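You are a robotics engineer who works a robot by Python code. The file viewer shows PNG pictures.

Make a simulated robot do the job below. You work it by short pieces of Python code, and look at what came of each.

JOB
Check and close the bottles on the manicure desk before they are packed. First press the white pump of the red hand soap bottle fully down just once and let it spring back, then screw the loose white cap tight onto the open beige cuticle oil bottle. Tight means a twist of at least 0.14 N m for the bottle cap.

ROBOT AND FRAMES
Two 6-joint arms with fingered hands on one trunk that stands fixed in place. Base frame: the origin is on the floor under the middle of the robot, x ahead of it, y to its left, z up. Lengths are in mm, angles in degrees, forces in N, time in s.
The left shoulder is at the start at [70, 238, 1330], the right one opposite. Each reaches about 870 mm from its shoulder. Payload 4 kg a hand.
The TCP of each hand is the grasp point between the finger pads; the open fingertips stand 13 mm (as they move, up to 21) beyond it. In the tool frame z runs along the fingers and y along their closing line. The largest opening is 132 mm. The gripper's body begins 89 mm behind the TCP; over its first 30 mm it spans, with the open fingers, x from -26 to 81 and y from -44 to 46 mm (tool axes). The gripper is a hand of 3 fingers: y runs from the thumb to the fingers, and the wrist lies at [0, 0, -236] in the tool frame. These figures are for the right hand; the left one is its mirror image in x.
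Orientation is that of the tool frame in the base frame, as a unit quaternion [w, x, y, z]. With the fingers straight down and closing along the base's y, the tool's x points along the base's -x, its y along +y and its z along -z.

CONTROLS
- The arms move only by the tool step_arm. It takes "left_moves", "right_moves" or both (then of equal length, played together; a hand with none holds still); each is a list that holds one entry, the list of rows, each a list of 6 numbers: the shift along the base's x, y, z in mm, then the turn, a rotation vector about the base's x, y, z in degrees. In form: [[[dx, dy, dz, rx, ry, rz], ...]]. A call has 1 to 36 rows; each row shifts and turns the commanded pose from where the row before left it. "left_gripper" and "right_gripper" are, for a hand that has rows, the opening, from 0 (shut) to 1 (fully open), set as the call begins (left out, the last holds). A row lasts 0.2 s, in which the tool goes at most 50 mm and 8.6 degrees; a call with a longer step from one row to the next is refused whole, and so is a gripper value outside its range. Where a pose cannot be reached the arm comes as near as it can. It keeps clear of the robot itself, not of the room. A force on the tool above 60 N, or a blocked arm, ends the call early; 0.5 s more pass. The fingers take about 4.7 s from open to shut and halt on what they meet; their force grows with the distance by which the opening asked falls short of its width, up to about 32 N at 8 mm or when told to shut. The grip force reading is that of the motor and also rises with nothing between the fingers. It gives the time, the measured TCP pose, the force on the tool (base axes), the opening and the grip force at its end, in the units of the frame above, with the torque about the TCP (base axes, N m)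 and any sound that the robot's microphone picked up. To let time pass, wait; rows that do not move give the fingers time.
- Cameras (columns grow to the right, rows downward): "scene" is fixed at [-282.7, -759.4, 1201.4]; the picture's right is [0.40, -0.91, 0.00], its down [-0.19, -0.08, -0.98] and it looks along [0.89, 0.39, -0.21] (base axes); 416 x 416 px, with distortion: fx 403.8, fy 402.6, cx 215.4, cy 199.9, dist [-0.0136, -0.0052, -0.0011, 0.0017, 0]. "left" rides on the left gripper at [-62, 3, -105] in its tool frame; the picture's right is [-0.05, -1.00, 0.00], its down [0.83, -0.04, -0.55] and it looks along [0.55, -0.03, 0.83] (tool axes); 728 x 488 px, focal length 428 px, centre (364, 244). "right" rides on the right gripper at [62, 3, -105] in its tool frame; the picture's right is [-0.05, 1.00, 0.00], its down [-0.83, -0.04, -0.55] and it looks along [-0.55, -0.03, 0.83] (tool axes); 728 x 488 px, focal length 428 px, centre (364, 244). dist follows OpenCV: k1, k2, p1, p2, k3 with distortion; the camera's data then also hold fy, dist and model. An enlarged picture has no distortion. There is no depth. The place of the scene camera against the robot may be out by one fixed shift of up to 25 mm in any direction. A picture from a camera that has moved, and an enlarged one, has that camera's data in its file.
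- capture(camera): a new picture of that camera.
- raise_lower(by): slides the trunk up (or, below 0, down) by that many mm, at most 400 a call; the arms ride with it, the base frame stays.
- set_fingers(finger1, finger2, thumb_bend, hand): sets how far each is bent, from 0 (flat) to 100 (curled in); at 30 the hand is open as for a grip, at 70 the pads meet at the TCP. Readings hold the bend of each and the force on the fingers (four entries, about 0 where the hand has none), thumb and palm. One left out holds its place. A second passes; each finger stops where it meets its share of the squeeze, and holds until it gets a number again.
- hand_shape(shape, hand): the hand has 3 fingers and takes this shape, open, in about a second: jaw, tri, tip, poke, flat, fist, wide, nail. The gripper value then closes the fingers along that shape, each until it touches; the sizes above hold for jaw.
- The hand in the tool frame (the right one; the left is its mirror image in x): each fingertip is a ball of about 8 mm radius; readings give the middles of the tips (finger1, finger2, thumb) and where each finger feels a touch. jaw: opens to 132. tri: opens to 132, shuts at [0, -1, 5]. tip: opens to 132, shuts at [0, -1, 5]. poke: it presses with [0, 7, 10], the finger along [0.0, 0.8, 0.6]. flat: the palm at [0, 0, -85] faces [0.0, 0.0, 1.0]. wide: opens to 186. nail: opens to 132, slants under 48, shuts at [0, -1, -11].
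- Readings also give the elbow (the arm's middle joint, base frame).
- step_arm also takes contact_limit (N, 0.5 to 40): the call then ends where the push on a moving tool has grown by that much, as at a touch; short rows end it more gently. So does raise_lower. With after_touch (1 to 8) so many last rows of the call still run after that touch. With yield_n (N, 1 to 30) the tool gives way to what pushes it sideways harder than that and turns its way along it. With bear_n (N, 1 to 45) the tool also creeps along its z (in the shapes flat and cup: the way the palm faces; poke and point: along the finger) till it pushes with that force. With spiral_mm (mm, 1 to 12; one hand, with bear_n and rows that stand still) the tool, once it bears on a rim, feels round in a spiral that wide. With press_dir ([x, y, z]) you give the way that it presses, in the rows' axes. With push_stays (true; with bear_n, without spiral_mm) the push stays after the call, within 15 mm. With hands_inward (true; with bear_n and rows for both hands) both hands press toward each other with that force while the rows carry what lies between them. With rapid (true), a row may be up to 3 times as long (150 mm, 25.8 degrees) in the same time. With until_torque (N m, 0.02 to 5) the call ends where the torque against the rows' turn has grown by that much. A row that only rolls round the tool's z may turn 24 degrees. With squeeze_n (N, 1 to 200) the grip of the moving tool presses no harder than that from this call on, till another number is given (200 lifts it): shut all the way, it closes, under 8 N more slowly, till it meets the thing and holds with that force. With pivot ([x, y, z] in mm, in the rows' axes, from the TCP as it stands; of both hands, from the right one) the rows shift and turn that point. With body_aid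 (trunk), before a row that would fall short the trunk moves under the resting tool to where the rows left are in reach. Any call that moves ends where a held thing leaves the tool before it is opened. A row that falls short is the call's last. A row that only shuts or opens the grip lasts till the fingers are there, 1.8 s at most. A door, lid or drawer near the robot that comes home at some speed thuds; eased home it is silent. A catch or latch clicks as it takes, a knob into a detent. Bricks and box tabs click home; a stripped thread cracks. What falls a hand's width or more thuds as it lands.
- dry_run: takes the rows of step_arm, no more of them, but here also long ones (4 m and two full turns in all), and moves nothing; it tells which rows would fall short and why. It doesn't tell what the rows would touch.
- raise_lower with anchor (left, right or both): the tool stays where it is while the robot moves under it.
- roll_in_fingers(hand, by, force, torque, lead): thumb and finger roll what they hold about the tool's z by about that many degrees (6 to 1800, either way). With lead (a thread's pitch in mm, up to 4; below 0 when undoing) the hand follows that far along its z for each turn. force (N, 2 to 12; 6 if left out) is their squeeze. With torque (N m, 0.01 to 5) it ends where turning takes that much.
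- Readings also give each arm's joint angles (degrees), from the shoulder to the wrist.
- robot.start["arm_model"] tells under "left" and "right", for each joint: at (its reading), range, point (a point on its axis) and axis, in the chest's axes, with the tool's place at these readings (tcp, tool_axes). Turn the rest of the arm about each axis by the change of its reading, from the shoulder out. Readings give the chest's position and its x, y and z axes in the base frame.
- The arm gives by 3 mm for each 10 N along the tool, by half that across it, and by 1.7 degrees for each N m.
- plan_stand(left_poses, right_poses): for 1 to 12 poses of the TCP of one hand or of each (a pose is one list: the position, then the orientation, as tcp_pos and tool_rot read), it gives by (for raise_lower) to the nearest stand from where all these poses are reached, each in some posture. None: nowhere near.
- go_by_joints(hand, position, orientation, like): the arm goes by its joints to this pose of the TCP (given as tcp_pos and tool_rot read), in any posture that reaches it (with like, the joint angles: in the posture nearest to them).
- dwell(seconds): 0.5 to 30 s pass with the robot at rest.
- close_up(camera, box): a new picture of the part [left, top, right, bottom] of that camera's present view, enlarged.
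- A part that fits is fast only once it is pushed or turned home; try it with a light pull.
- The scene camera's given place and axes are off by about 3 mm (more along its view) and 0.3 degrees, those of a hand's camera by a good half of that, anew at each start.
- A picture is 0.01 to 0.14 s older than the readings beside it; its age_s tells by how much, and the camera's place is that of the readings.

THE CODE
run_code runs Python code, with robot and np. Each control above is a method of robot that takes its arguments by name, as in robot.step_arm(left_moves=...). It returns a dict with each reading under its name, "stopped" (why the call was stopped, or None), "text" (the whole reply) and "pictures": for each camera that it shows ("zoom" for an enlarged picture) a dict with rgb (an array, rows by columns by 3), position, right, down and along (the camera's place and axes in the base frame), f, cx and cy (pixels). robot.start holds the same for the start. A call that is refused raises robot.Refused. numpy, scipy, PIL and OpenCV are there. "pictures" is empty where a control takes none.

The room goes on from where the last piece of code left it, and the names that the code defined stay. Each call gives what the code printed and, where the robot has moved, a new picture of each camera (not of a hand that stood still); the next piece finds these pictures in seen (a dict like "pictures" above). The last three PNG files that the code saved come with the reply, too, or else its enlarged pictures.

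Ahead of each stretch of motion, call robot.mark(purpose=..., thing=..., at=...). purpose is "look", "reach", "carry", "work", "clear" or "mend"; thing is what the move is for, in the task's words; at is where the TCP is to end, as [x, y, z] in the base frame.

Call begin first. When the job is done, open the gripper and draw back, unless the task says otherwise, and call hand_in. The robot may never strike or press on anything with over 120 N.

Request:
begin()

```text
The code runs in /workdir/runs/start0.
time: 0.0
left_tcp_pos: [655.2, 237.7, 1047.7]
left_tool_rot: [-0.001, -0.002, 1.0, 0.0]
left_contact_force: [-0.4, -0.2, -0.1]
left_wrist_torque: [0.02, -0.02, 0.01]
left_opening: 132.0
left_grip_force: 0.1
left_shape: jaw
left_bend: [30.0, 30.0, 30.0]
left_finger forces: [0.0, 0.0, 0.0, 0.0, 0.1, 0.1]
left_fingertips: [[-11.5, 72.7, 4.5], [11.8, 74.0, 4.7], [-0.4, -75.3, 4.1]]
left_joint angles: [56.8, 0.0, 0.0, 58.1, 0.0, -114.8, 90.0]
left_elbow: [351.6, 240.5, 1179.1]
right_tcp_pos: [354.1, -364.9, 1185.1]
right_tool_rot: [0.0, 0.0, 1.0, 0.0]
right_contact_force: [1.1, 0.9, -0.8]
right_wrist_torque: [-0.01, -0.01, 0.02]
right_opening: 131.8
right_grip_force: 0.0
right_shape: jaw
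right_bend: [30.0, 30.0, 30.0]
right_finger forces: [0.1, 0.0, 0.0, 0.0, 0.0, 0.0]
right_fingertips: [[12.4, 73.7, 4.7], [-11.6, 74.2, 4.6], [0.6, -75.6, 4.3]]
right_joint angles: [7.0, 114.7, 0.0, 130.5, -66.4, 79.8, 126.8]
right_elbow: [83.1, -529.1, 1466.4]
trunk travel left (down, up): [-776.0, 164.0]
chest position: [3.3, -0.7, 1329.7]
chest axes: [[1.0, 0.0004, -0.0026], [-0.0004, 1.0, 0.0009], [0.0026, -0.0009, 1.0]]
at 0 s; pictures: scene, right, left
```

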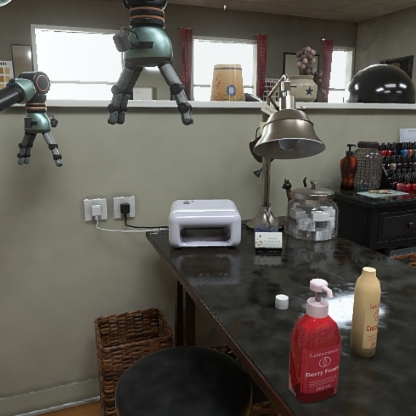

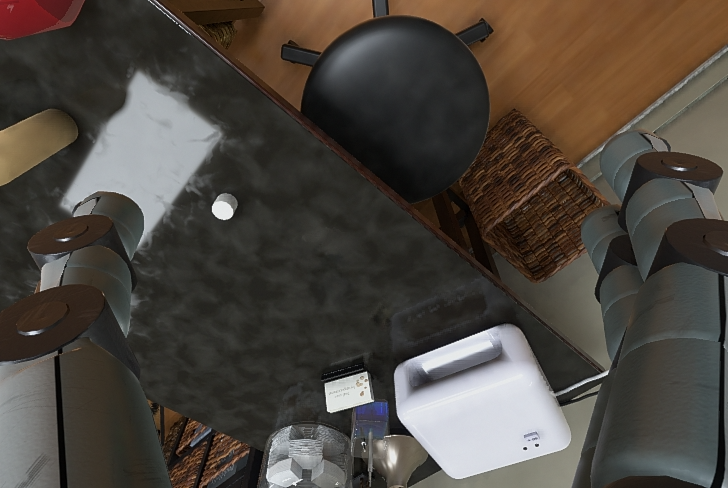

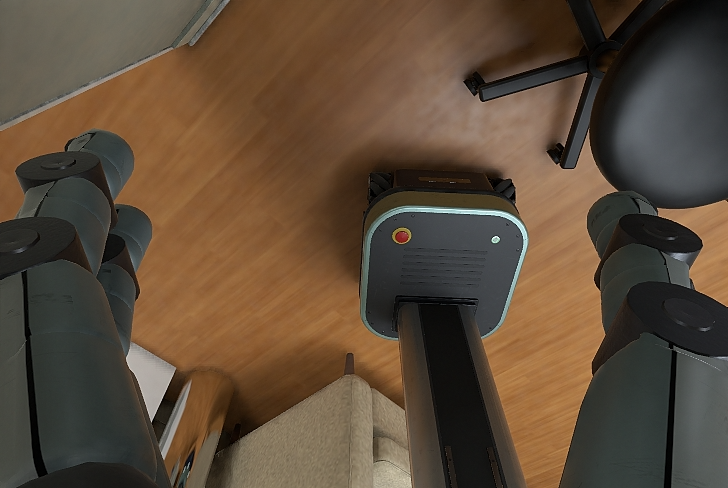

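```python
import json
print(robot.start.keys())
for k,v in robot.start['pictures'].items():
    print(k,{a:(b if a!='rgb' else b.shape) for a,b in v.items()})
print(json.dumps(robot.start['arm_model'],default=str))
z1=robot.close_up(camera='scene',box=[260,255,400,410])
print({a:(b if a!='rgb' else b.shape) for a,b in z1['pictures']['zoom'].items()})
z2=robot.close_up(camera='scene',box=[290,265,345,320])
z3=robot.close_up(camera='scene',box=[340,255,395,310])
```

```text
dict_keys(['stopped', 'text', 'time', 'left_tcp_pos', 'left_tool_rot', 'left_contact_force', 'left_wrist_torque', 'left_opening', 'left_grip_force', 'left_shape', 'left_bend', 'left_finger forces', 'left_fingertips', 'left_joint angles', 'left_elbow', 'right_tcp_pos', 'right_tool_rot', 'right_contact_force', 'right_wrist_torque', 'right_opening', 'right_grip_force', 'right_shape', 'right_bend', 'right_finger forces', 'right_fingertips', 'right_joint angles', 'right_elbow', 'trunk travel left (down, up)', 'chest position', 'chest axes', 'pictures', 'arm_model'])
scene {'position': array([-282.7, -759.4, 1201.4]), 'right': array([ 0.4039, -0.9148,  0.    ]), 'down': array([-0.1922, -0.0849, -0.9777]), 'along': array([ 0.8944,  0.3948, -0.2101]), 'f': 403.8, 'cx': 215.4, 'cy': 199.9, 'fy': 402.6, 'dist': array([-0.0136, -0.0052, -0.0011,  0.0017,  0.    ]), 'model': 'radial', 'age_s': 0.078, 'rgb': (416, 416, 3)}
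right {'position': array([ 292.4, -360.6, 1290.3]), 'right': array([ 0.0512,  0.9987, -0.0011]), 'down': array([ 0.8314, -0.0421,  0.554 ]), 'along': array([ 0.5532, -0.0293, -0.8326]), 'f': 428.0, 'cx': 364.0, 'cy': 244.0, 'age_s': 0.034, 'rgb': (488, 728, 3)}
left {'position': array([ 717.7,  240.4, 1151.8]), 'right': array([ 5.290e-02, -9.986e-01, -2.000e-04]), 'down': array([-0.8307, -0.0442,  0.555 ]), 'along': array([-0.5542, -0.0292, -0.8318]), 'f': 428.0, 'cx': 364.0, 'cy': 244.0, 'age_s': 0.036, 'rgb': (488, 728, 3)}
{"left": {"at": [56.78, 0.02, 0.0, 58.13, 0.03, -114.82, 90.03], "range": [[-66.0, 170.0], [-23.0, 147.0], [0.0, 0.0], [2.0, 144.0], [-164.0, 164.0], [-115.0, 115.0], [-172.0, 172.0]], "point": [[66.5, 169.0, 0.5], [66.5, 238.8, 0.4], [147.1, 238.8, -52.1], [351.4, 238.8, -149.4], [455.6, 238.9, -133.8], [649.9, 239.0, -42.9], [650.1, 238.9, -97.9]], "axis": [[0.0, -1.0, 0.0009], [0.5457, 0.0007, 0.838], [0.0, 0.0, 0.0], [0.0003, -1.0, 0.0007], [-0.9059, -0.0006, -0.4236], [0.0001, -1.0, 0.0011], [-0.0042, 0.0011, 1.0]], "slides": [false, false, false, false, false, false, false], "tcp": [650.9, 238.7, -279.3], "tool_axes": [[-1.0, -0.0006, -0.0042], [-0.0006, 1.0, -0.0011], [0.0042, -0.0011, -1.0]]}, "right": {"at": [7.03, 114.72, 0.0, 130.48, -66.41, 79.76, 126.81], "range": [[-66.0, 170.0], [-23.0, 147.0], [0.0, 0.0], [2.0, 144.0], [-164.0, 164.0], [-115.0, 115.0], [-172.0, 172.0]], "point": [[66.5, -166.7, 0.8], [66.5, -236.5, 0.8], [61.5, -323.8, 40.8], [79.4, -527.6, 137.8], [177.1, -488.7, 132.1], [346.3, -362.3, 94.6], [346.5, -362.3, 39.6]], "axis": [[0.0, -1.0, 0.0009], [-0.9922, -0.0001, -0.125], [0.0, 0.0, 0.0], [-0.1135, 0.419, 0.9009], [0.7886, 0.5895, -0.1748], [-0.5993, 0.8006, -0.0036], [0.0045, -0.0011, -1.0]], "slides": [false, false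, false, false, false, false, false], "tcp": [347.3, -362.5, -141.8], "tool_axes": [[-1.0, -0.0001, -0.0045], [-0.0001, 1.0, -0.0011], [0.0045, -0.0011, -1.0]]}}
{'position': array([-282.7, -759.4, 1201.4]), 'right': array([ 0.4039, -0.9148,  0.    ]), 'down': array([-0.1922, -0.0849, -0.9777]), 'along': array([ 0.8944,  0.3948, -0.2101]), 'f': 1068.2, 'cx': -96.6, 'cy': -146.3, 'age_s': 0.078, 'rgb': (416, 416, 3)}
at 0 s; pictures: 002_zoom.png, 003_zoom.png, 004_zoom.png
```

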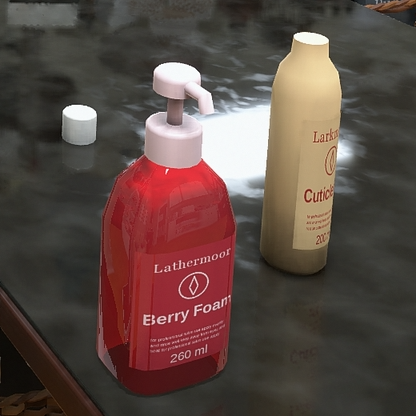

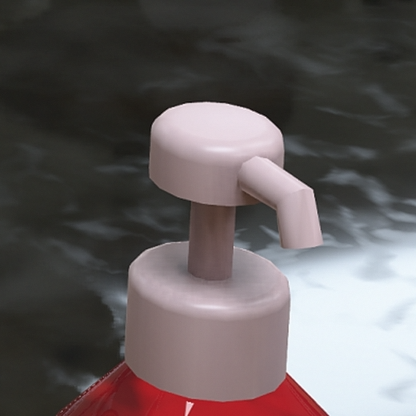

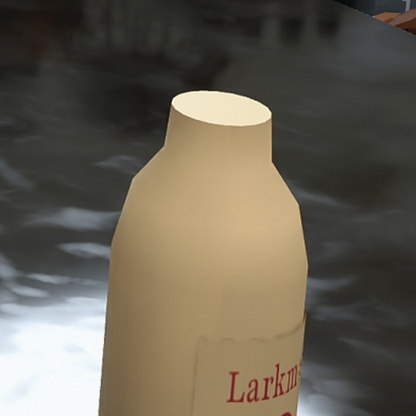

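```python
from PIL import Image
import cv2
Z={}
Z['s_all']=z1['pictures']['zoom'];Z['s_pump']=z2['pictures']['zoom'];Z['s_neck']=z3['pictures']['zoom']
def zoom(cam,box,name):
    r=robot.close_up(camera=cam,box=box)
    Z[name]=r['pictures']['zoom']
    p=Z[name]
    print(name,p['rgb'].shape,p['f'],p['cx'],p['cy'])
    return p
zoom('scene',[262,282,302,322],'s_cap')
zoom('right',[194,182,254,232],'r_cap')
zoom('right',[0,0,240,200],'r_bot')
```

```text
s_cap (416, 416, 3) 4166.9 -479.7 -850.5
r_cap (488, 728, 3) 4177.6 1730.4 605.1
r_bot (488, 728, 3) 1044.4 888.2 595.4
at 0 s; pictures: 005_zoom.png, 006_zoom.png, 007_zoom.png
```

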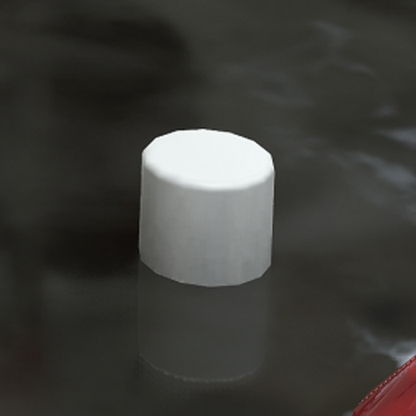

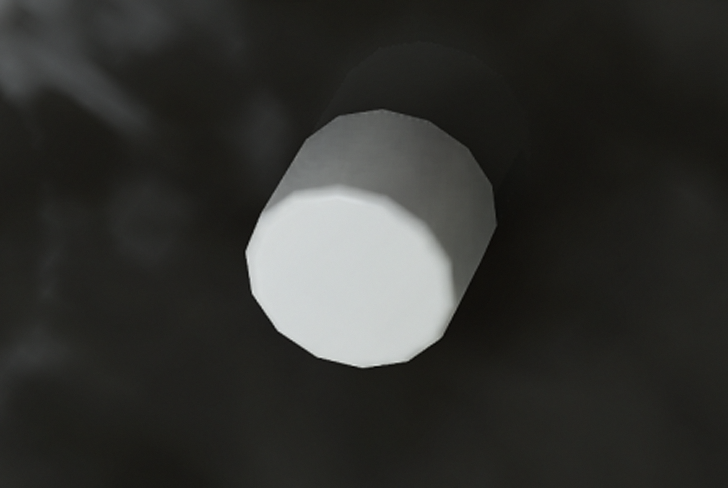

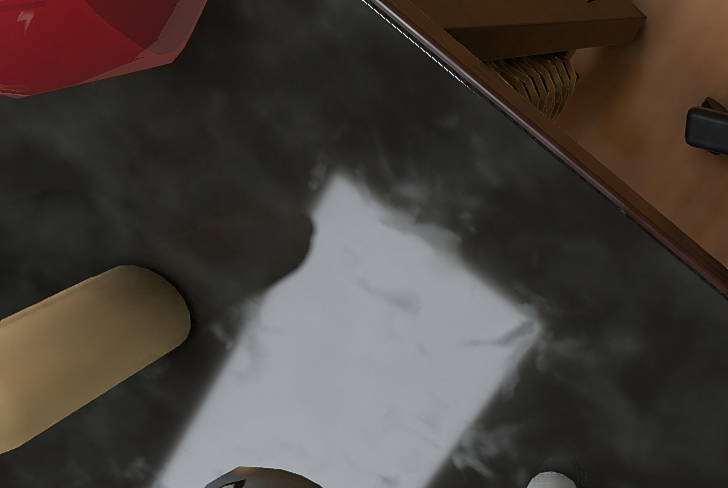

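```python
def ray(p,u,v):
    d=np.array(p['along'])+np.array(p['right'])*(u-p['cx'])/p['f']+np.array(p['down'])*(v-p['cy'])/p.get('fy',p['f'])
    return np.array(p['position'],float),d/np.linalg.norm(d)
def tri(*rs):
    A=np.zeros((3,3));b=np.zeros(3)
    for o,d in rs:
        M=np.eye(3)-np.outer(d,d);A+=M;b+=M@o
    x=np.linalg.solve(A,b)
    return x,[float(np.linalg.norm(np.cross(x-o,d))) for o,d in rs]
def atz(p,u,v,z):
    o,d=ray(p,u,v);return o+d*(z-o[2])/d[2]
def proj(p,X):
    X=np.array(X,float)-np.array(p['position']);w=X@np.array(p['along'])
    return np.stack([p['cx']+p['f']*(X@np.array(p['right']))/w,p['cy']+p.get('fy',p['f'])*(X@np.array(p['down']))/w],-1)
np.set_printoptions(precision=2,suppress=True)
c,e=tri(ray(Z['s_cap'],208,158),ray(Z['r_cap'],349,280));print('cap top',c,e)
ds=(c-Z['s_cap']['position'])@Z['s_cap']['along'];dr=(c-Z['r_cap']['position'])@Z['r_cap']['along']
print(ds,dr,133/4166.9*ds,205/4177.6*dr)
cb,e=tri(ray(Z['s_cap'],205,255),ray(Z['r_cap'],397,197));print('cap bot',cb,e)
zt=cb[2]
print('oil base',atz(Z['s_all'],293,256,zt),atz(Z['r_bot'],137,312,zt))
print('soap base',atz(Z['s_all'],163,362,zt))
```

```text
cap top [ 556.2  -558.19  794.83] [4.315770148654532, 4.315770148654735]
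915.1739299229322 564.253349426723 29.210716043041586 27.68860987947104
cap bot [ 556.23 -558.14  771.48] [4.05279936037699, 4.052799360376832]
oil base [ 437.9  -737.71  771.48] [ 446.   -749.51  771.48]
soap base [ 290.94 -675.32  771.48]
at 0 s; pictures: none, as the robot has not moved
```

```python
from scipy.spatial.transform import Rotation as Rot
def Rq(q): return Rot.from_quat([q[1],q[2],q[3],q[0]])
def qR(R):
    q=R.as_quat();return [float(q[3]),float(q[0]),float(q[1]),float(q[2])]
S=robot.start
def tips(r,h): return Rq(r[h+'_tool_rot']).apply(np.array(r[h+'_fingertips']))+np.array(r[h+'_tcp_pos'])
zoom('scene',[100,50,200,150],'s_rh')
zoom('scene',[10,120,70,180],'s_lh')
for n,h in (('s_rh','right'),('s_lh','left')):
    p=Z[n];im=cv2.resize(p['rgb'],None,fx=2,fy=2,interpolation=cv2.INTER_CUBIC)
    for t in tips(S,h):
        uv=proj(p,t);w=(t-p['position'])@p['along'];print(h,t,uv,w)
        cv2.circle(im,(int(uv[0]*2),int(uv[1]*2)),int(8*p['f']/w*2),(255,0,0),1)
    Image.fromarray(im).save(n+'.png')
```

```text
s_rh (416, 416, 3) 1666.7 478.9 622.3
s_lh (416, 416, 3) 2758.6 1412.9 551.0
right [ 341.7 -291.2 1180.4] [ 86.33 311.95] 747.7208200000001
right [ 365.7 -290.7 1180.5] [117.39 310.39] 769.3628100000001
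right [ 353.5 -440.5 1180.8] [396.03 314.32] 699.24706
left [ 666.4   310.45 1043.18] [153.91 300.3 ] 1304.4926706416868
left [ 643.09  311.65 1043.02] [111.38 306.05] 1284.1570190355246
left [ 655.89  162.4  1043.6 ] [377.4  318.15] 1236.5590869787652
at 0 s; pictures: s_rh.png, s_lh.png
```

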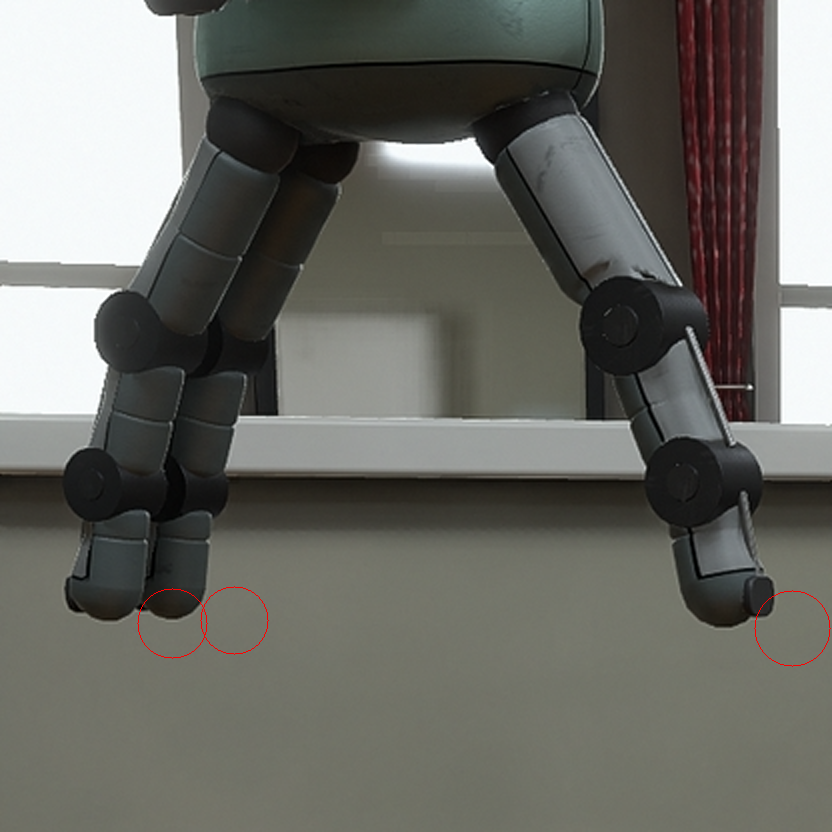

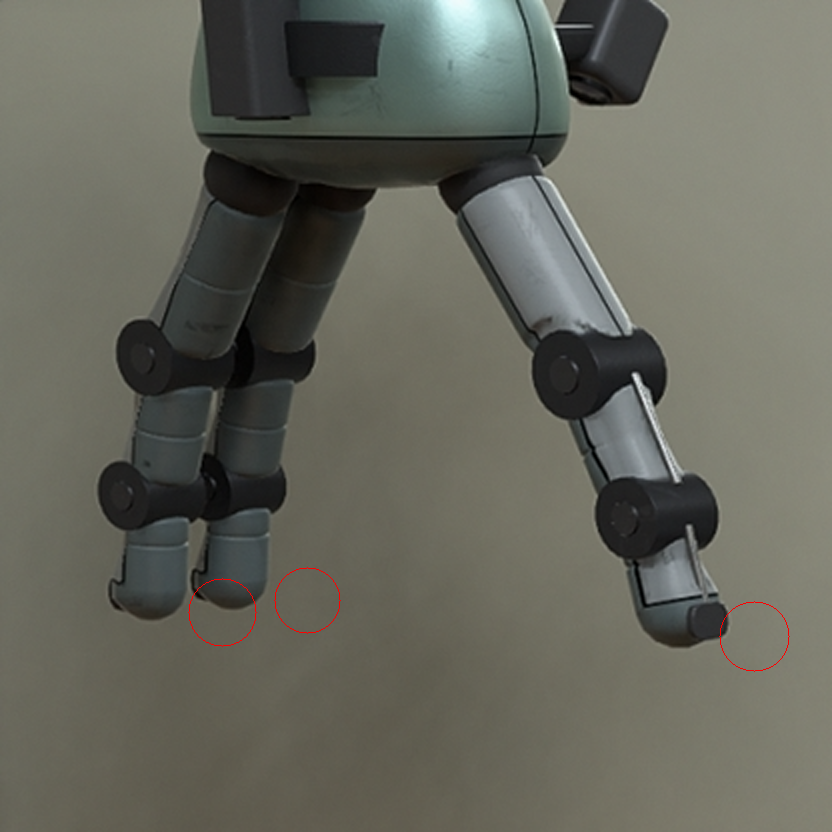

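```python
from scipy.optimize import least_squares
known=[]
for t,uv in zip(tips(S,'right'),[(107,585),(172,583),(720,588)]): known.append(('s_rh',t,np.array(uv)/2))
for t,uv in zip(tips(S,'left'),[(235,576),(152,587),(680,609)]): known.append(('s_lh',t,np.array(uv)/2))
common=[(('s_cap',208,158),('r_cap',349,280)),(('s_cap',205,255),('r_cap',397,197))]
def adj(p,x):
    q=dict(p);R=Rot.from_rotvec(np.radians(x[3:6]))
    q['position']=np.array(p['position'])+x[:3]
    for k in('right','down','along'):q[k]=R.apply(p[k])
    return q
def res(x):
    r=[]
    for n,t,uv in known:
        p=adj(Z[n],x);w=(t-p['position'])@p['along'];r+=list((proj(p,t)-uv)*w/p['f']/1.0)
    for (a,u,v),(b,u2,v2) in common:
        o1,d1=ray(adj(Z[a],x),u,v);o2,d2=ray(Z[b],u2,v2);n=np.cross(d1,d2);r.append((o1-o2)@n/np.linalg.norm(n)/3)
    r+=list(x[:3]/14)+list(x[3:]/0.2)
    return np.array(r)
f=least_squares(res,np.zeros(6));XS=f.x;print(XS,f.fun)
sc=lambda n:adj(Z[n],XS)
c,e=tri(ray(sc('s_cap'),208,158),ray(Z['r_cap'],349,280));print('cap top',c,e)
ds=(c-sc('s_cap')['position'])@Z['s_cap']['along'];dr=(c-Z['r_cap']['position'])@Z['r_cap']['along']
print(ds,dr,133/4166.9*ds,205/4177.6*dr)
cb,e=tri(ray(sc('s_cap'),205,255),ray(Z['r_cap'],397,197));print('cap bot',cb,e)
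zt=cb[2]
ob=atz(sc('s_all'),293,256,zt);print('oil base',ob,atz(Z['r_bot'],137,312,zt))
sb=atz(sc('s_all'),163,358,zt);print('soap base',sb)
up=np.array([0,0,1.])
print('neck',tri(ray(sc('s_neck'),221,108),(ob,up)))
print('pump',tri(ray(sc('s_pump'),217,128),(sb,up)))
```

```text
[  4.79 -11.97 -10.66   0.12  -0.13  -0.13] [-0.29  0.38 -0.54  0.42  0.54 -0.13  0.34 -0.16 -0.41 -0.18  0.34 -0.22
  0.3   0.03  0.34 -0.86 -0.76  0.62 -0.66 -0.64]
cap top [ 565.94 -567.08  781.95] [0.44275788163477797, 0.44275788163455126]
921.2842283083792 580.6245880890432 29.405745845836098 28.491966813063446
cap bot [ 565.71 -566.9   758.56] [0.038220176806568196, 0.03822017680669208]
oil base [ 450.42 -750.18  758.56] [ 449.83 -759.19  758.56]
soap base [ 305.6  -686.26  758.56]
neck (array([ 450.42, -750.13,  920.76]), [0.05622946180249123, 0.05622946180251262])
pump (array([ 305.51, -685.68,  943.3 ]), [0.581697775021897, 0.5816977750217979])
at 0 s; pictures: none, as the robot has not moved
```

```python
AM=S['arm_model']
def fk(h,q,chest=None,full=False):
    m=AM[h];R=Rot.identity();t=np.zeros(3);pts=[]
    for i in range(7):
        ax=np.array(m['axis'][i]);p=np.array(m['point'][i])
        pts.append(R.apply(p)+t)
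        if np.linalg.norm(ax)<.5: continue
        Ri=Rot.from_rotvec(ax/np.linalg.norm(ax)*np.radians(q[i]-m['at'][i]))
        t=R.apply(p-Ri.apply(p))+t;R=R*Ri
    P=R.apply(m['tcp'])+t;Rt=R*Rot.from_matrix(np.array(m['tool_axes']).T)
    C=Rot.from_matrix(np.array(S['chest axes']).T);c=np.array(S['chest position'])
    if chest is not None:c=np.array([c[0],c[1],chest])
    if full:return C.apply(P)+c,C*Rt,C.apply(np.array(pts))+c
    return C.apply(P)+c,C*Rt
print(fk('right',S['right_joint angles'])[0],fk('left',S['left_joint angles'])[0])
idx=[0,1,3,4,5,6]
def ik(h,P,R,q0,chest=None):
    rg=np.array(AM[h]['range'])[idx]
    def f(x):
        q=np.zeros(7);q[idx]=x;p,r=fk(h,q,chest)
        return np.r_[p-P,(r*R.inv()).as_rotvec()*300]
    x0=np.clip(np.array(q0,float)[idx],rg[:,0]+.1,rg[:,1]-.1)
    s=least_squares(f,x0,bounds=(rg[:,0],rg[:,1]));q=np.zeros(7);q[idx]=s.x
    return q,float(np.linalg.norm(s.fun))
for el in (2,8,12,20,30,40,50,60):
    q=list(S['right_joint angles']);q[3]=el;_,_,pts=fk('right',q,full=True);print(el,np.linalg.norm(pts[5]-pts[1]),pts[1])
RD=Rq([0,0,1,0])
for P in ([305,-686,950],[566,-567,772],[450,-752,930],[440,-738,930],[430,-725,930]):
    print(P,robot.plan_stand(right_poses=[P+[0,0,1,0]])['text'])
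pr=S['pictures']['right']
print('edge',atz(pr,160,0,759),atz(pr,400,197,759),atz(pr,607,372,759))
print('uv lamp',atz(pr,400,365,759),atz(pr,510,325,759),'card',atz(pr,343,370,759))
```

```text
[ 350.06 -362.86 1186.44] [ 653.49  238.4  1048.97]
2 637.0223859176137 [  69.9  -237.17 1330.11]
8 638.7013527392307 [  69.9  -237.17 1330.11]
12 638.8482368025441 [  69.9  -237.17 1330.11]
20 636.8079078391094 [  69.9  -237.17 1330.11]
30 629.8975427249869 [  69.9  -237.17 1330.11]
40 618.1935990535445 [  69.9  -237.17 1330.11]
50 601.785169647915 [  69.9  -237.17 1330.11]
60 580.797161377227 [  69.9  -237.17 1330.11]
[305, -686, 950] by: 100.0
[566, -567, 772] by: -300.0
[450, -752, 930] by: None
[440, -738, 930] by: None
[430, -725, 930] by: None
edge [ 317.77 -583.37  759.  ] [ 569.61 -325.32  759.  ] [953.73  57.35 759.  ]
uv lamp [ 915.24 -326.96  759.  ] [ 823.61 -139.21  759.  ] card [ 923.69 -432.58  759.  ]
at 0 s; pictures: scene
```

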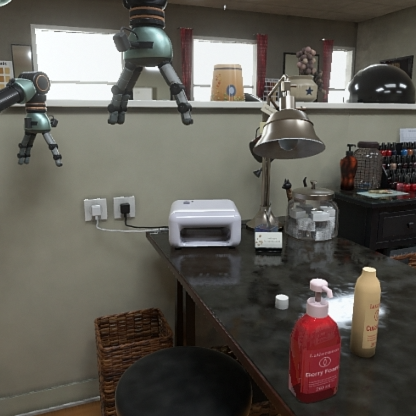

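```python
import time
# fast FK
def rotm(ax,a):
    K=np.array([[0,-ax[2],ax[1]],[ax[2],0,-ax[0]],[-ax[1],ax[0],0]]);return np.eye(3)+np.sin(a)*K+(1-np.cos(a))*K@K
CM=np.array(S['chest axes']).T
MM={h:dict(ax=[np.array(a)/max(np.linalg.norm(a),1e-9) for a in AM[h]['axis']],p=np.array(AM[h]['point']),at=np.array(AM[h]['at']),tcp=np.array(AM[h]['tcp']),T=np.array(AM[h]['tool_axes']).T) for h in AM}
def fk(h,q,chest=1329.7,full=False):
    m=MM[h];R=np.eye(3);t=np.zeros(3);pts=[]
    for i in range(7):
        p=m['p'][i];pts.append(R@p+t)
        if i==2:continue
        Ri=rotm(m['ax'][i],np.radians(q[i]-m['at'][i]));t=R@(p-Ri@p)+t;R=R@Ri
    c=np.array([3.3,-.7,chest]);P=CM@(R@m['tcp']+t)+c;Rt=Rot.from_matrix(CM@R@m['T'])
    return (P,Rt,np.array(pts)@CM.T+c) if full else (P,Rt)
def allik(h,P,R,chest,n=14):
    rng=np.random.default_rng(0);rg=np.array(AM[h]['range']);out=[]
    for k in range(n):
        q0=S[h+'_joint angles'] if k==0 else rng.uniform(rg[:,0],rg[:,1])
        q,e=ik(h,np.array(P,float),R,q0,chest)
        if e<.5 and not any(np.abs(q-o).max()<3 for o in out):out.append(q)
    return out
np.set_printoptions(precision=1,suppress=True,linewidth=160)
t0=time.time()
for name,P in (('pump',[305,-686,950]),('cap',[566,-567,772]),('back',[432,-728,930]),('P',[580,-410,930])):
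    for ch in (1330,1230,1130,1030):
        for q in allik('right',P,RD,ch,8): print(name,ch,q,'elbow',fk('right',q,ch,True)[2][3])
print(time.time()-t0)
```

```text
cap 1230 [  53.    31.9    0.    22.1 -161.2   80.1   60.2] elbow [ 305.4 -406.6 1090.7]
cap 1230 [  53.    31.9    0.    22.1   18.8  -80.1 -119.8] elbow [ 305.4 -406.6 1090.6]
cap 1130 [  48.4   36.1    0.    46.5   23.4 -100.  -114.3] elbow [ 283.5 -426.1  980.9]
cap 1130 [  48.4   36.1    0.    46.5 -156.6   99.9   65.7] elbow [ 283.5 -426.1  980.9]
cap 1030 [-60.5 141.9   0.   52.9 -20.   62.6  65.2] elbow [ 304.2 -434.9 1128.6]
cap 1030 [  55.4   38.1    0.    52.9   22.3 -112.8 -113.8] elbow [ 294.7 -434.9  911.8]
cap 1030 [  55.4   38.1    0.    52.9 -157.7  112.8   66.2] elbow [ 294.6 -434.9  911.8]
cap 1030 [ -60.5  141.9    0.    52.9  160.   -62.6 -114.8] elbow [ 304.2 -434.9 1128.6]
back 1330 [  43.1   53.2    0.    28.1 -144.2   86.3   44.9] elbow [ 223.2 -493.8 1210.8]
back 1330 [  43.1   53.2    0.    28.1   35.8  -86.3 -135.1] elbow [ 223.1 -493.8 1210.7]
back 1230 [-62.4 120.7   0.   43.3 -26.2  64.2  45.9] elbow [ 228.7 -512.9 1279.6]
back 1230 [  42.3   59.3    0.    43.3   40.4 -100.8 -129.6] elbow [ 202.2 -512.9 1129.7]
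back 1230 [  42.3   59.3    0.    43.3 -139.7  100.8   50.4] elbow [ 202.2 -512.9 1129.7]
back 1230 [ -62.4  120.7    0.    43.3  153.8  -64.2 -134.1] elbow [ 228.7 -512.9 1279.6]
back 1130 [-45.  119.8   0.   44.7 -39.3  75.7  50.5] elbow [ 203.8 -515.3 1222. ]
back 1130 [  56.3   60.2    0.    44.7   31.5 -112.9 -132. ] elbow [ 219.2 -515.3 1066.9]
back 1130 [  56.3   60.2    0.    44.7 -148.5  112.9   48. ] elbow [ 219.2 -515.3 1066.9]
back 1130 [ -45.   119.8    0.    44.7  140.7  -75.7 -129.5] elbow [ 203.8 -515.3 1222. ]
back 1030 [-40.8 124.7   0.   34.7 -38.5  88.9  47.5] elbow [ 211.8 -500.8 1148.8]
back 1030 [ -40.8  124.7    0.    34.7  141.5  -88.9 -132.5] elbow [ 211.8 -500.8 1148.9]
P 1330 [  36.9   21.6    0.    67.2   17.7 -105.4  -98.5] elbow [ 273.1 -354.9 1110.1]
P 1330 [  36.9   21.6    0.    67.2 -162.3  105.4   81.5] elbow [ 273.1 -354.9 1110.1]
3.9028635025024414
at 0 s; pictures: none, as the robot has not moved
```

```python
P0=np.array(S['right_tcp_pos'])
sh=np.array([69.9,-237.2]);u=np.array([450,-752])-sh;print(np.linalg.norm(u));u/=np.linalg.norm(u)
for d in (590,605,615,625,632,640):
    P=np.r_[sh+u*d,1130]
    r=robot.dry_run(right_moves=[[list(map(float,np.r_[P-P0,0,0,0]))]])
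    print(d,P,r['text'])
print(r.keys())
for d in (570,580,590,595,600,605):
    P=np.r_[sh+u*d,930];print(d,robot.plan_stand(right_poses=[list(map(float,P))+[0,0,1,0]])['text'])
```

```text
639.9180025597029
590 [ 420.3 -711.8 1130. ] right hand would fall short: row 1 (row 1: the arm can't take that pose from this posture; short by 325.0 mm and 0.0 degrees; another posture of the arm reaches the last pose; with body_aid the robot looks for a place from which the rows are in reach)
right fingertips at the last pose, as now bent (base frame): [[406.0, -637.0, 1126.0], [430.0, -637.0, 1126.0], [418.0, -786.0, 1127.0]]
605 [ 429.3 -723.9 1130. ] right hand would fall short: row 1 (row 1: the arm can't take that pose from this posture; short by 337.0 mm and 0.0 degrees; another posture of the arm reaches the last pose; with body_aid the robot looks for a place from which the rows are in reach)
right fingertips at the last pose, as now bent (base frame): [[415.0, -649.0, 1126.0], [439.0, -649.0, 1126.0], [427.0, -798.0, 1127.0]]
615 [ 435.2 -732.  1130. ] right hand would fall short: row 1 (row 1: the arm can't take that pose from this posture; short by 345.0 mm and 0.0 degrees; another posture of the arm reaches the last pose; with body_aid the robot looks for a place from which the rows are in reach)
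right fingertips at the last pose, as now bent (base frame): [[421.0, -657.0, 1126.0], [445.0, -657.0, 1126.0], [433.0, -806.0, 1127.0]]
625 [ 441.1 -740.  1130. ] right hand would fall short: row 1 (row 1: the arm can't take that pose from this posture; short by 353.0 mm and 0.0 degrees; another posture of the arm reaches the last pose; with body_aid the robot looks for a place from which the rows are in reach)
right fingertips at the last pose, as now bent (base frame): [[427.0, -665.0, 1126.0], [451.0, -665.0, 1126.0], [439.0, -814.0, 1127.0]]
632 [ 445.3 -745.6 1130. ] right hand would fall short: row 1 (row 1: the arm can't take that pose from this posture; short by 359.0 mm and 0.0 degrees; another posture of the arm reaches the last pose; with body_aid the robot looks for a place from which the rows are in reach)
right fingertips at the last pose, as now bent (base frame): [[431.0, -671.0, 1126.0], [455.0, -671.0, 1126.0], [443.0, -820.0, 1127.0]]
640 [ 450.  -752.1 1130. ] right hand would fall short: row 1 (row 1: the arm can't take that pose from this posture; short by 366.0 mm and 0.0 degrees; another posture of the arm reaches the last pose; with body_aid the robot looks for a place from which the rows are in reach)
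right fingertips at the last pose, as now bent (base frame): [[436.0, -677.0, 1126.0], [460.0, -677.0, 1126.0], [448.0, -826.0, 1127.0]]
dict_keys(['stopped', 'text', 'right hand would fall short', 'right fingertips at the last pose, as now bent (base frame)', 'pictures'])
570 by: -100.0
580 by: -100.0
590 by: -100.0
595 by: -100.0
600 by: -100.0
605 by: -200.0
at 0 s; pictures: scene
```

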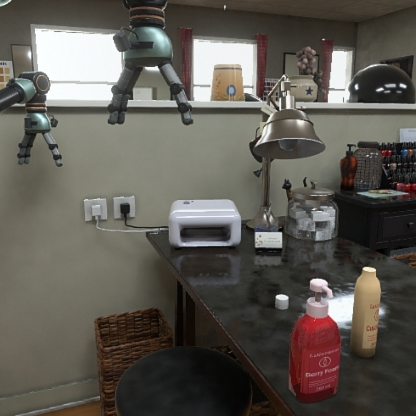

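```python
def ori(yaw,lean=0,az=None):
    "tool down, yawed; wrist leaning toward azimuth az"
    az=yaw if az is None else az
    a=np.radians(az);ax=np.array([-np.sin(a),np.cos(a),0])
    return Rot.from_rotvec(ax*np.radians(lean))*Rot.from_euler('z',yaw,degrees=True)*RD
def rows_of(poses):
    out=[]
    for (p0,r0),(p1,r1) in zip(poses[:-1],poses[1:]):
        out.append([float(x) for x in np.r_[np.array(p1)-np.array(p0),np.degrees((r1*r0.inv()).as_rotvec())]])
    return out
def ease(n,k=2):
    v=np.minimum(np.minimum(np.arange(1,n+1),np.arange(n,0,-1))/(k+1),1);return np.r_[0,np.cumsum(v)/v.sum()]
def slerp(r0,r1,s): return Rot.from_rotvec((r1*r0.inv()).as_rotvec()*s)*r0
def check(poses,q,chest,every=1):
    for i,(p,r) in enumerate(poses):
        q,e=ik('right',np.array(p,float),r,q,chest);pts=fk('right',q,chest,True)[2]
        if i%every==0 or i==len(poses)-1 or e>.5:print(i,np.array(p),q,'err %.1f d %.0f'%(e,np.linalg.norm(pts[5]-pts[1])),'elb',pts[3])
    return q
def pose(r): return np.array(r['right_tcp_pos']),Rq(r['right_tool_rot'])
def show(r):
    global last
    last=r
    print('stopped:',r['stopped'])
    print('\n'.join(l for l in r['text'].split('\n') if not l.startswith('left_')))
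last=S
p0,r0=pose(S);p1=np.array([297,-690,1185.]);r1=ori(0,19)
poses=[(p0+(p1-p0)*s+np.array([45*4*s*(1-s),0,0]),slerp(r0,r1,s)) for s in ease(12)]
check(poses,S['right_joint angles'],1329.7)
rows=rows_of(poses);print(np.linalg.norm(np.array(rows)[:,:3],axis=1))
print(robot.dry_run(right_moves=[rows])['text'])
```

```text
0 [ 354.1 -364.9 1185.1] [  5.7 116.    0.  129.7 -65.9  78.4 125.8] err 0.0 d 325 elb [  85.7 -525.2 1473.2]
1 [ 358.  -375.7 1185.1] [  5.6 114.2   0.  127.5 -66.8  80.7 124.3] err 0.0 d 335 elb [  86.8 -529.6 1463.8]
2 [ 364.6 -397.4 1185.1] [  5.4 111.2   0.  123.4 -68.2  84.8 121. ] err 0.0 d 354 elb [  88.8 -536.1 1448.2]
3 [ 371.5 -429.9 1185.1] [  5.1 107.9   0.  117.3 -70.1  89.9 115.9] err 0.0 d 382 elb [  91.  -542.3 1430.7]
4 [ 374.8 -462.4 1185.1] [  4.8 105.5   0.  111.3 -71.9  94.3 110.6] err 0.0 d 408 elb [  92.6 -546.2 1417.7]
5 [ 374.5 -494.9 1185.1] [  4.7 103.4   0.  105.5 -73.8  98.3 105.2] err 0.0 d 433 elb [  93.7 -549.  1406.8]
6 [ 370.6 -527.5 1185. ] [  4.9 101.4   0.   99.8 -76.3 102.2  99.9] err 0.0 d 455 elb [  94.4 -551.4 1396. ]
7 [ 363. -560. 1185.] [  5.7  99.2   0.   94.2 -79.6 106.4  94.4] err 0.0 d 477 elb [  94.7 -553.6 1384. ]
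8 [ 351.9 -592.5 1185. ] [  7.7  96.3   0.   88.7 -84.2 111.1  88.6] err 0.0 d 497 elb [  94.9 -555.8 1369. ]
9 [ 337.2 -625.  1185. ] [  9.4  94.1   0.   82.9 -89.1 115.   82.2] err 0.8 d 516 elb [  95.8 -556.9 1357.6]
10 [ 318.9 -657.5 1185. ] [  7.   95.5   0.   76.4 -90.6 115.   75.1] err 3.2 d 537 elb [  95.9 -556.3 1364.4]
11 [ 304.7 -679.2 1185. ] [  5.5  96.2   0.   71.9 -91.9 115.   70.2] err 4.6 d 550 elb [  96.4 -555.9 1367.6]
12 [ 297. -690. 1185.] [  4.9  96.5   0.   69.5 -92.7 115.   67.6] err 5.1 d 557 elb [  96.7 -555.7 1368.6]
[11.5 22.7 33.2 32.7 32.5 32.7 33.4 34.4 35.7 37.3 25.9 13.3]
right hand would fall short: row 10, 11 (row 10: joint 5 at its end (1 is at the shoulder); short by 38.0 mm and 2.0 degrees; no clear posture reaches the last pose from here; it does with the tool turned by [-10.0, 11.0, 3.0] degrees about the base axes; with body_aid the robot looks for a place from which the rows are in reach)
right fingertips at the last pose, as now bent (base frame): [[282.0, -615.0, 1185.0], [304.0, -615.0, 1178.0], [293.0, -764.0, 1182.0]]
at 0 s; pictures: scene
```

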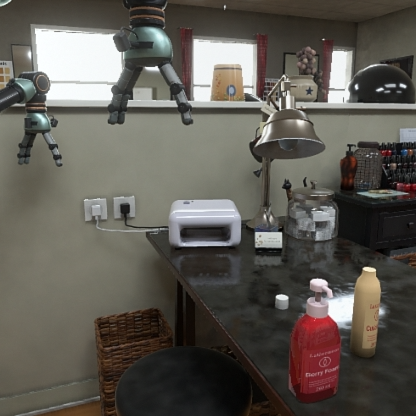

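```python
qU=np.array([-10,105,0,75,-70,95,70.])
out=[]
for ch in (1250,1200,1150,1100,1050,1000,950):
  for lean in (0,8,14,20,26):
    for az in ((0,) if lean==0 else (-30,0,30,60,90)):
        ok=True;m=[]
        for z in (990,938):
            q,e=ik('right',np.array([297,-690,z]),ori(0,lean,az),qU,ch)
            m.append(min(q[1]-95,115-q[5],q[0]+66) if e<.5 else -99)
        if min(m)>0:out.append((min(m),ch,lean,az,q))
for o in sorted(out,key=lambda o:(o[2],-o[0])):print('%.1f'%o[0],*o[1:])
print('D family')
qD=np.array([10,70,0,60,-120,90,50.])
for ch in (1330,1380,1430,1480):
  for lean,az in ((0,0),(10,0),(10,60),(18,0),(18,60),(18,100)):
    print(ch,lean,az,[ (lambda s:(s[0],round(s[1])))(ik('right',np.array([297,-690,z]),ori(0,lean,az),qD,ch)) for z in (990,938)])
```

```text
2.5 1100 20 -30 [ -5.   99.8   0.   60.8 -78.5 110.4  61.4]
0.0 1050 20 -30 [ -7.4 106.6   0.   57.6 -72.3 112.4  59. ]
14.1 1200 26 -30 [-44.8 110.4   0.   52.  -50.6  92.   51.7]
10.6 1250 26 0 [-45.8 110.3   0.   64.6 -63.5  80.4  65.9]
8.8 1200 26 0 [-31.  105.7   0.   67.2 -73.5  91.4  68.1]
8.4 1150 26 -30 [-33.6 109.1   0.   53.  -57.8  99.8  53.9]
7.5 1150 26 0 [-19.7 103.8   0.   68.  -79.5 101.   68.3]
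6.5 1250 26 -30 [-59.5 113.7   0.   48.7 -39.2  84.5  47.3]
3.8 1100 26 0 [-13.8 105.7   0.   67.2 -80.2 107.3  67. ]
2.9 1100 26 -30 [-26.9 110.4   0.   52.  -60.6 106.4  54. ]
0.8 1050 26 0 [-12.2 110.3   0.   64.6 -77.5 111.1  64.5]
D family
1330 0 0 [(array([-23.2,  90. ,   0. ,  64. , -78.8,  74.9,  61.9]), 48), (array([-33.2,  90. ,   0. ,  66.7, -75.1,  63.2,  62.6]), 31)]
1330 10 0 [(array([-21.6,  90. ,   0. ,  68.3, -85.4,  81.7,  67.9]), 21), (array([-30.7,  90. ,   0. ,  70.3, -82.7,  71.1,  69. ]), 4)]
1330 10 60 [(array([-22.2,  90. ,   0. ,  73.5, -93.2,  76.6,  75.7]), 46), (array([-31.7,  90. ,   0. ,  75.3, -91.8,  65.3,  78.1]), 29)]
1330 18 0 [(array([-10.5,  82.6,   0. ,  70. , -99.5,  94.5,  70.1]), 0), (array([  -1.1,   70.4,    0. ,   65. , -114.7,   97.3,   66.4]), 0)]
1330 18 60 [(array([ -22.8,   90. ,    0. ,   80.6, -103.2,   79.2,   85.5]), 40), (array([ -31.8,   90. ,    0. ,   81.8, -103.2,   68.6,   89. ]), 21)]
1330 18 100 [(array([ -24.7,   90. ,    0. ,   80.5, -104.1,   69.4,   88. ]), 78), (array([ -35. ,   90. ,    0. ,   82.1, -105.6,   57.2,   93.1]), 57)]
1380 0 0 [(array([-32.9,  90. ,   0. ,  66.6, -75.2,  63.7,  62.5]), 32), (array([-41.9,  90. ,   0. ,  69.7, -72.6,  52.1,  63.5]), 9)]
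1380 10 0 [(array([-30.3,  90. ,   0. ,  70.2, -82.8,  71.5,  69. ]), 5), (array([ -11.9,   71.7,    0. ,   65.8, -106.1,   80.9,   66.8]), 0)]
1380 10 60 [(array([-31.3,  90. ,   0. ,  75.2, -91.8,  65.8,  78. ]), 30), (array([-40. ,  90. ,   0. ,  77.2, -91.4,  54.7,  80.8]), 6)]
1380 18 0 [(array([  -1.4,   70.7,    0. ,   65.3, -114.2,   97.3,   66.5]), 0), (array([   4.6,   62. ,    0. ,   58. , -125. ,   95.5,   62. ]), 0)]
1380 18 60 [(array([ -31.4,   90. ,    0. ,   81.8, -103.1,   69. ,   88.8]), 22), (array([ -31.7,   83.1,    0. ,   82.3, -110.6,   65.5,   89.8]), 0)]
1380 18 100 [(array([ -34.6,   90. ,    0. ,   82.1, -105.5,   57.7,   92.9]), 58), (array([ -43.9,   90. ,    0. ,   83.5, -108.4,   46.1,   98.6]), 31)]
1430 0 0 [(array([-41.5,  90. ,   0. ,  69.6, -72.7,  52.6,  63.5]), 10), (array([-21.2,  70.9,   0. ,  65.4, -98.1,  62.9,  63.8]), 0)]
1430 10 0 [(array([ -12.4,   72.2,    0. ,   66.1, -105.4,   80.7,   67. ]), 0), (array([  -2.6,   61.3,    0. ,   57.3, -118.4,   81.5,   61.4]), 0)]
1430 10 60 [(array([-39.7,  90. ,   0. ,  77.1, -91.4,  55.1,  80.7]), 7), (array([ -19.6,   68.8,    0. ,   71.8, -114.6,   67.2,   75.6]), 0)]
1430 18 0 [(array([   4.3,   62.3,    0. ,   58.4, -124.6,   95.6,   62.2]), 0), (array([  10.9,   54.8,    0. ,   47.9, -134.3,   91.2,   56.8]), 0)]
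1430 18 60 [(array([ -33.7,   85.1,    0. ,   82.6, -108.6,   63.9,   90.5]), 0), (array([ -15.9,   64.6,    0. ,   75. , -128.7,   73.9,   81.3]), 0)]
1430 18 100 [(array([ -43.6,   90. ,    0. ,   83.4, -108.3,   46.5,   98.4]), 32), (array([ -44.7,   84.1,    0. ,   84.1, -115.9,   42.1,  100.6]), 0)]
1480 0 0 [(array([-21.9,  71.5,   0. ,  65.7, -97.5,  62.6,  64. ]), 0), (array([  -8.8,   59.4,    0. ,   55. , -110.9,   65.5,   57.2]), 0)]
1480 10 0 [(array([  -2.9,   61.7,    0. ,   57.7, -118. ,   81.6,   61.6]), 0), (array([   6.4,   53.3,    0. ,   45. , -128.2,   78.1,   54.6]), 0)]
1480 10 60 [(array([ -20.1,   69.4,    0. ,   72.1, -114. ,   67. ,   75.9]), 0), (array([  -9.4,   57.6,    0. ,   62.2, -125.9,   68.1,   68.8]), 0)]
1480 18 0 [(array([  10.6,   55.1,    0. ,   48.4, -134. ,   91.4,   57. ]), 0), (array([  21.2,   48.2,    0. ,   30.6, -144.4,   83. ,   49.7]), 0)]
1480 18 60 [(array([ -16.3,   65.1,    0. ,   75.3, -128.2,   73.8,   81.6]), 0), (array([  -7.8,   54.4,    0. ,   65.4, -138.8,   72.4,   75. ]), 0)]
1480 18 100 [(array([ -48.4,   87.5,    0. ,   84.4, -113.8,   39.2,  102.8]), 0), (array([ -24.7,   62.4,    0. ,   75.2, -130.9,   53.2,   86.3]), 0)]
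at 0 s; pictures: none, as the robot has not moved
```

```python
p0,r0=pose(S);p1=np.array([296,-693,1135.]);r1=ori(0,25,-8)
poses=[(p0+(p1-p0)*s+np.array([50*4*s*(1-s),0,0]),slerp(r0,r1,s)) for s in ease(12)]
q=check(poses,S['right_joint angles'],1329.7)
rows=rows_of(poses)
d=robot.dry_run(right_moves=[rows]);print(d['text'])
if 'row' not in str(d.get('right hand would fall short','')):
    robot.mark(purpose='reach',thing='white pump of the red hand soap bottle',at=[296,-693,965])
    show(robot.step_arm(right_moves=[rows],right_gripper=0.42))
```

```text
0 [ 354.1 -364.9 1185.1] [  5.7 116.    0.  129.7 -65.9  78.4 125.8] err 0.0 d 325 elb [  85.7 -525.2 1473.2]
1 [ 358.6 -375.8 1183.4] [  5.1 114.5   0.  127.3 -66.6  80.2 124.1] err 0.0 d 336 elb [  88.  -528.9 1465.1]
2 [ 366.3 -397.7 1180.1] [  3.7 112.3   0.  122.7 -67.6  83.3 120.2] err 0.0 d 357 elb [  92.1 -533.9 1453.2]
3 [ 374.5 -430.5 1175.1] [  1.3 110.4   0.  115.9 -68.3  86.6 114.2] err 0.0 d 388 elb [  97.4 -537.7 1442.5]
4 [ 378.7 -463.3 1170.1] [ -1.3 109.5   0.  109.3 -68.6  89.2 108.1] err 0.0 d 417 elb [ 102.2 -539.4 1436.5]
5 [ 378.9 -496.1 1165.1] [ -3.9 109.    0.  102.8 -68.8  91.5 102. ] err 0.0 d 444 elb [ 106.8 -540.3 1432.1]
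6 [ 375.1 -529.  1160. ] [ -6.4 108.5   0.   96.4 -69.3  93.7  96. ] err 0.0 d 469 elb [ 111.  -541.2 1427.8]
7 [ 367.2 -561.8 1155. ] [ -8.8 107.9   0.   90.1 -70.   96.   90. ] err 0.0 d 492 elb [ 114.7 -542.3 1422.8]
8 [ 355.4 -594.6 1150. ] [-11.2 107.2   0.   83.8 -71.2  98.2  84. ] err 0.0 d 514 elb [ 117.7 -543.5 1417.1]
9 [ 339.6 -627.4 1145. ] [-13.5 106.4   0.   77.4 -72.6 100.2  77.8] err 0.0 d 534 elb [ 120.2 -544.8 1410.9]
10 [ 319.8 -660.2 1140. ] [-16.2 105.6   0.   70.8 -74.3 101.8  71.2] err 0.0 d 553 elb [ 122.7 -546.  1404.6]
11 [ 304.4 -682.1 1136.7] [-18.3 105.2   0.   66.2 -75.2 102.6  66.6] err 0.0 d 565 elb [ 124.8 -546.5 1400.6]
12 [ 296. -693. 1135.] [-19.5 105.1   0.   63.8 -75.6 102.8  64.2] err 0.0 d 572 elb [ 126.  -546.7 1398.7]
every row is in reach
right fingertips at the last pose, as now bent (base frame): [[282.0, -618.0, 1141.0], [303.0, -618.0, 1131.0], [291.0, -767.0, 1128.0]]
stopped: None
time: 3.7
right_tcp_pos: [294.6, -694.0, 1134.6]
right_tool_rot: [-0.214, 0.001, 0.976, 0.031]
right_contact_force: [-1.0, -0.4, -0.6]
right_wrist_torque: [-0.02, 0.0, -0.01]
right_opening: 54.9
right_grip_force: 0.2
right_shape: jaw
right_bend: [53.0, 53.0, 53.0]
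right_finger forces: [0.0, 0.0, 0.1, 0.0, 0.1, 0.0]
right_fingertips: [[12.1, 36.1, 6.8], [-11.9, 36.8, 6.4], [-0.1, -36.5, 3.2]]
right_joint angles: [-14.3, 102.0, 0.0, 65.5, -80.2, 105.8, 65.5]
right_elbow: [115.5, -552.4, 1386.9]
right joints allow a turn about the tool's z of: [100.0, -230.0]
trunk travel left (down, up): [-776.0, 164.0]
chest position: [3.0, -1.8, 1329.8]
chest axes: [[1.0, 0.0, -0.0026], [0.0, 1.0, 0.0015], [0.0026, -0.0015, 1.0]]
at 4 s; pictures: scene, right
```

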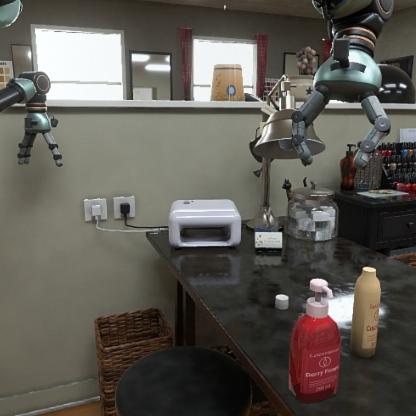

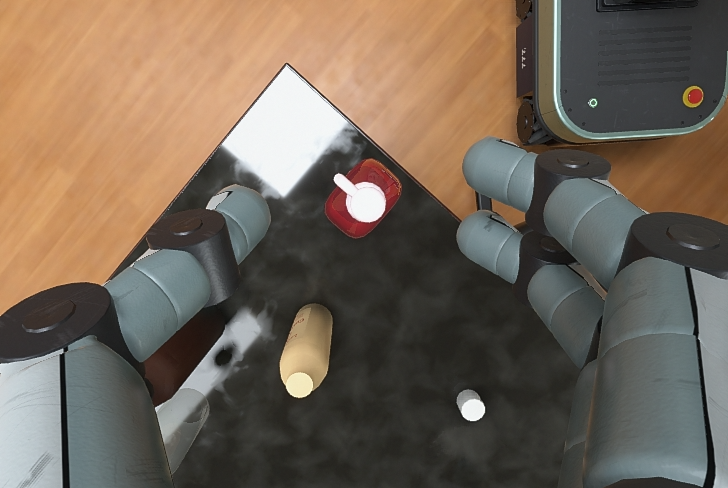

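```python
Z['r1']=seen['right'];Z['s1']=seen['scene'];R1=last
zoom('right',[305,155,425,245],'r1_pump')
zoom('right',[235,295,385,405],'r1_oil')
zoom('right',[435,380,510,430],'r1_cap')
```

```text
r1_pump (488, 728, 3) 2320.9 358.6 482.6
r1_oil (488, 728, 3) 1898.9 603.6 -226.3
r1_cap (488, 728, 3) 4154.8 -689.2 -1318.8
at 4 s; pictures: 034_zoom.png, 035_zoom.png, 036_zoom.png
```

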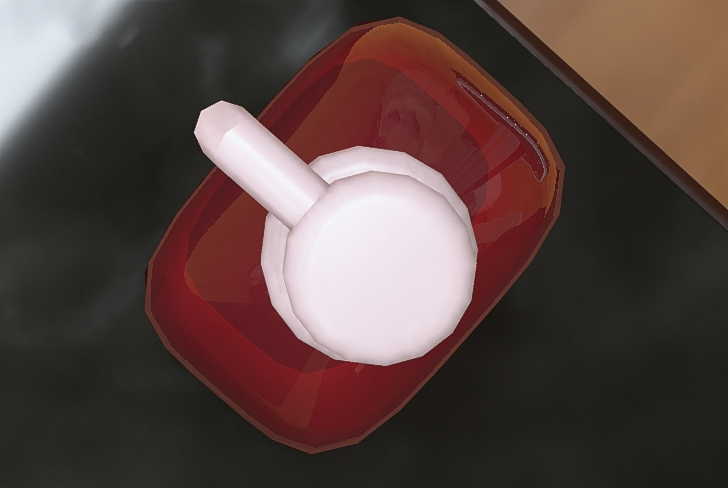

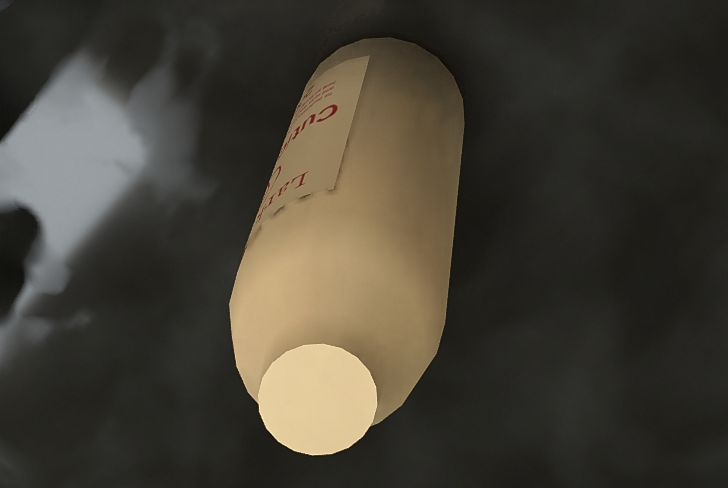

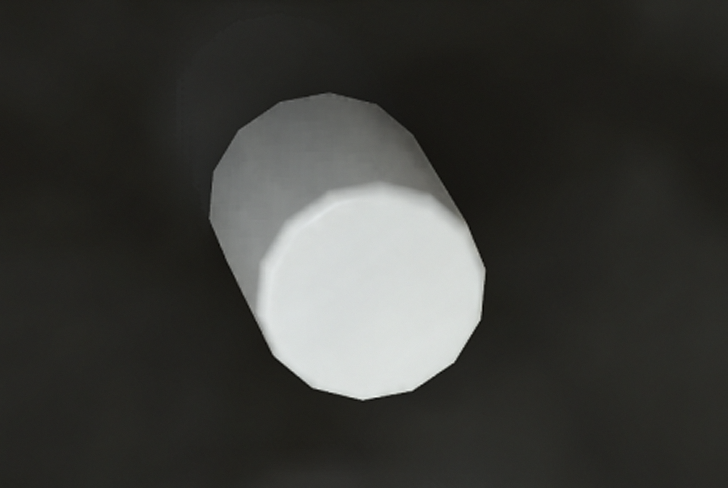

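```python
zoom('right',[80,280,380,488],'r1_oth')
zoom('scene',[280,85,400,205],'s1_rh')
zoom('scene',[320,262,416,362],'s_oil')
```

```text
r1_oth (488, 728, 3) 1004.2 678.4 -84.5
s1_rh (416, 416, 3) 1392.9 -222.2 398.0
s_oil (416, 416, 3) 1657.0 -420.1 -255.9
at 4 s; pictures: 037_zoom.png, 038_zoom.png, 039_zoom.png
```

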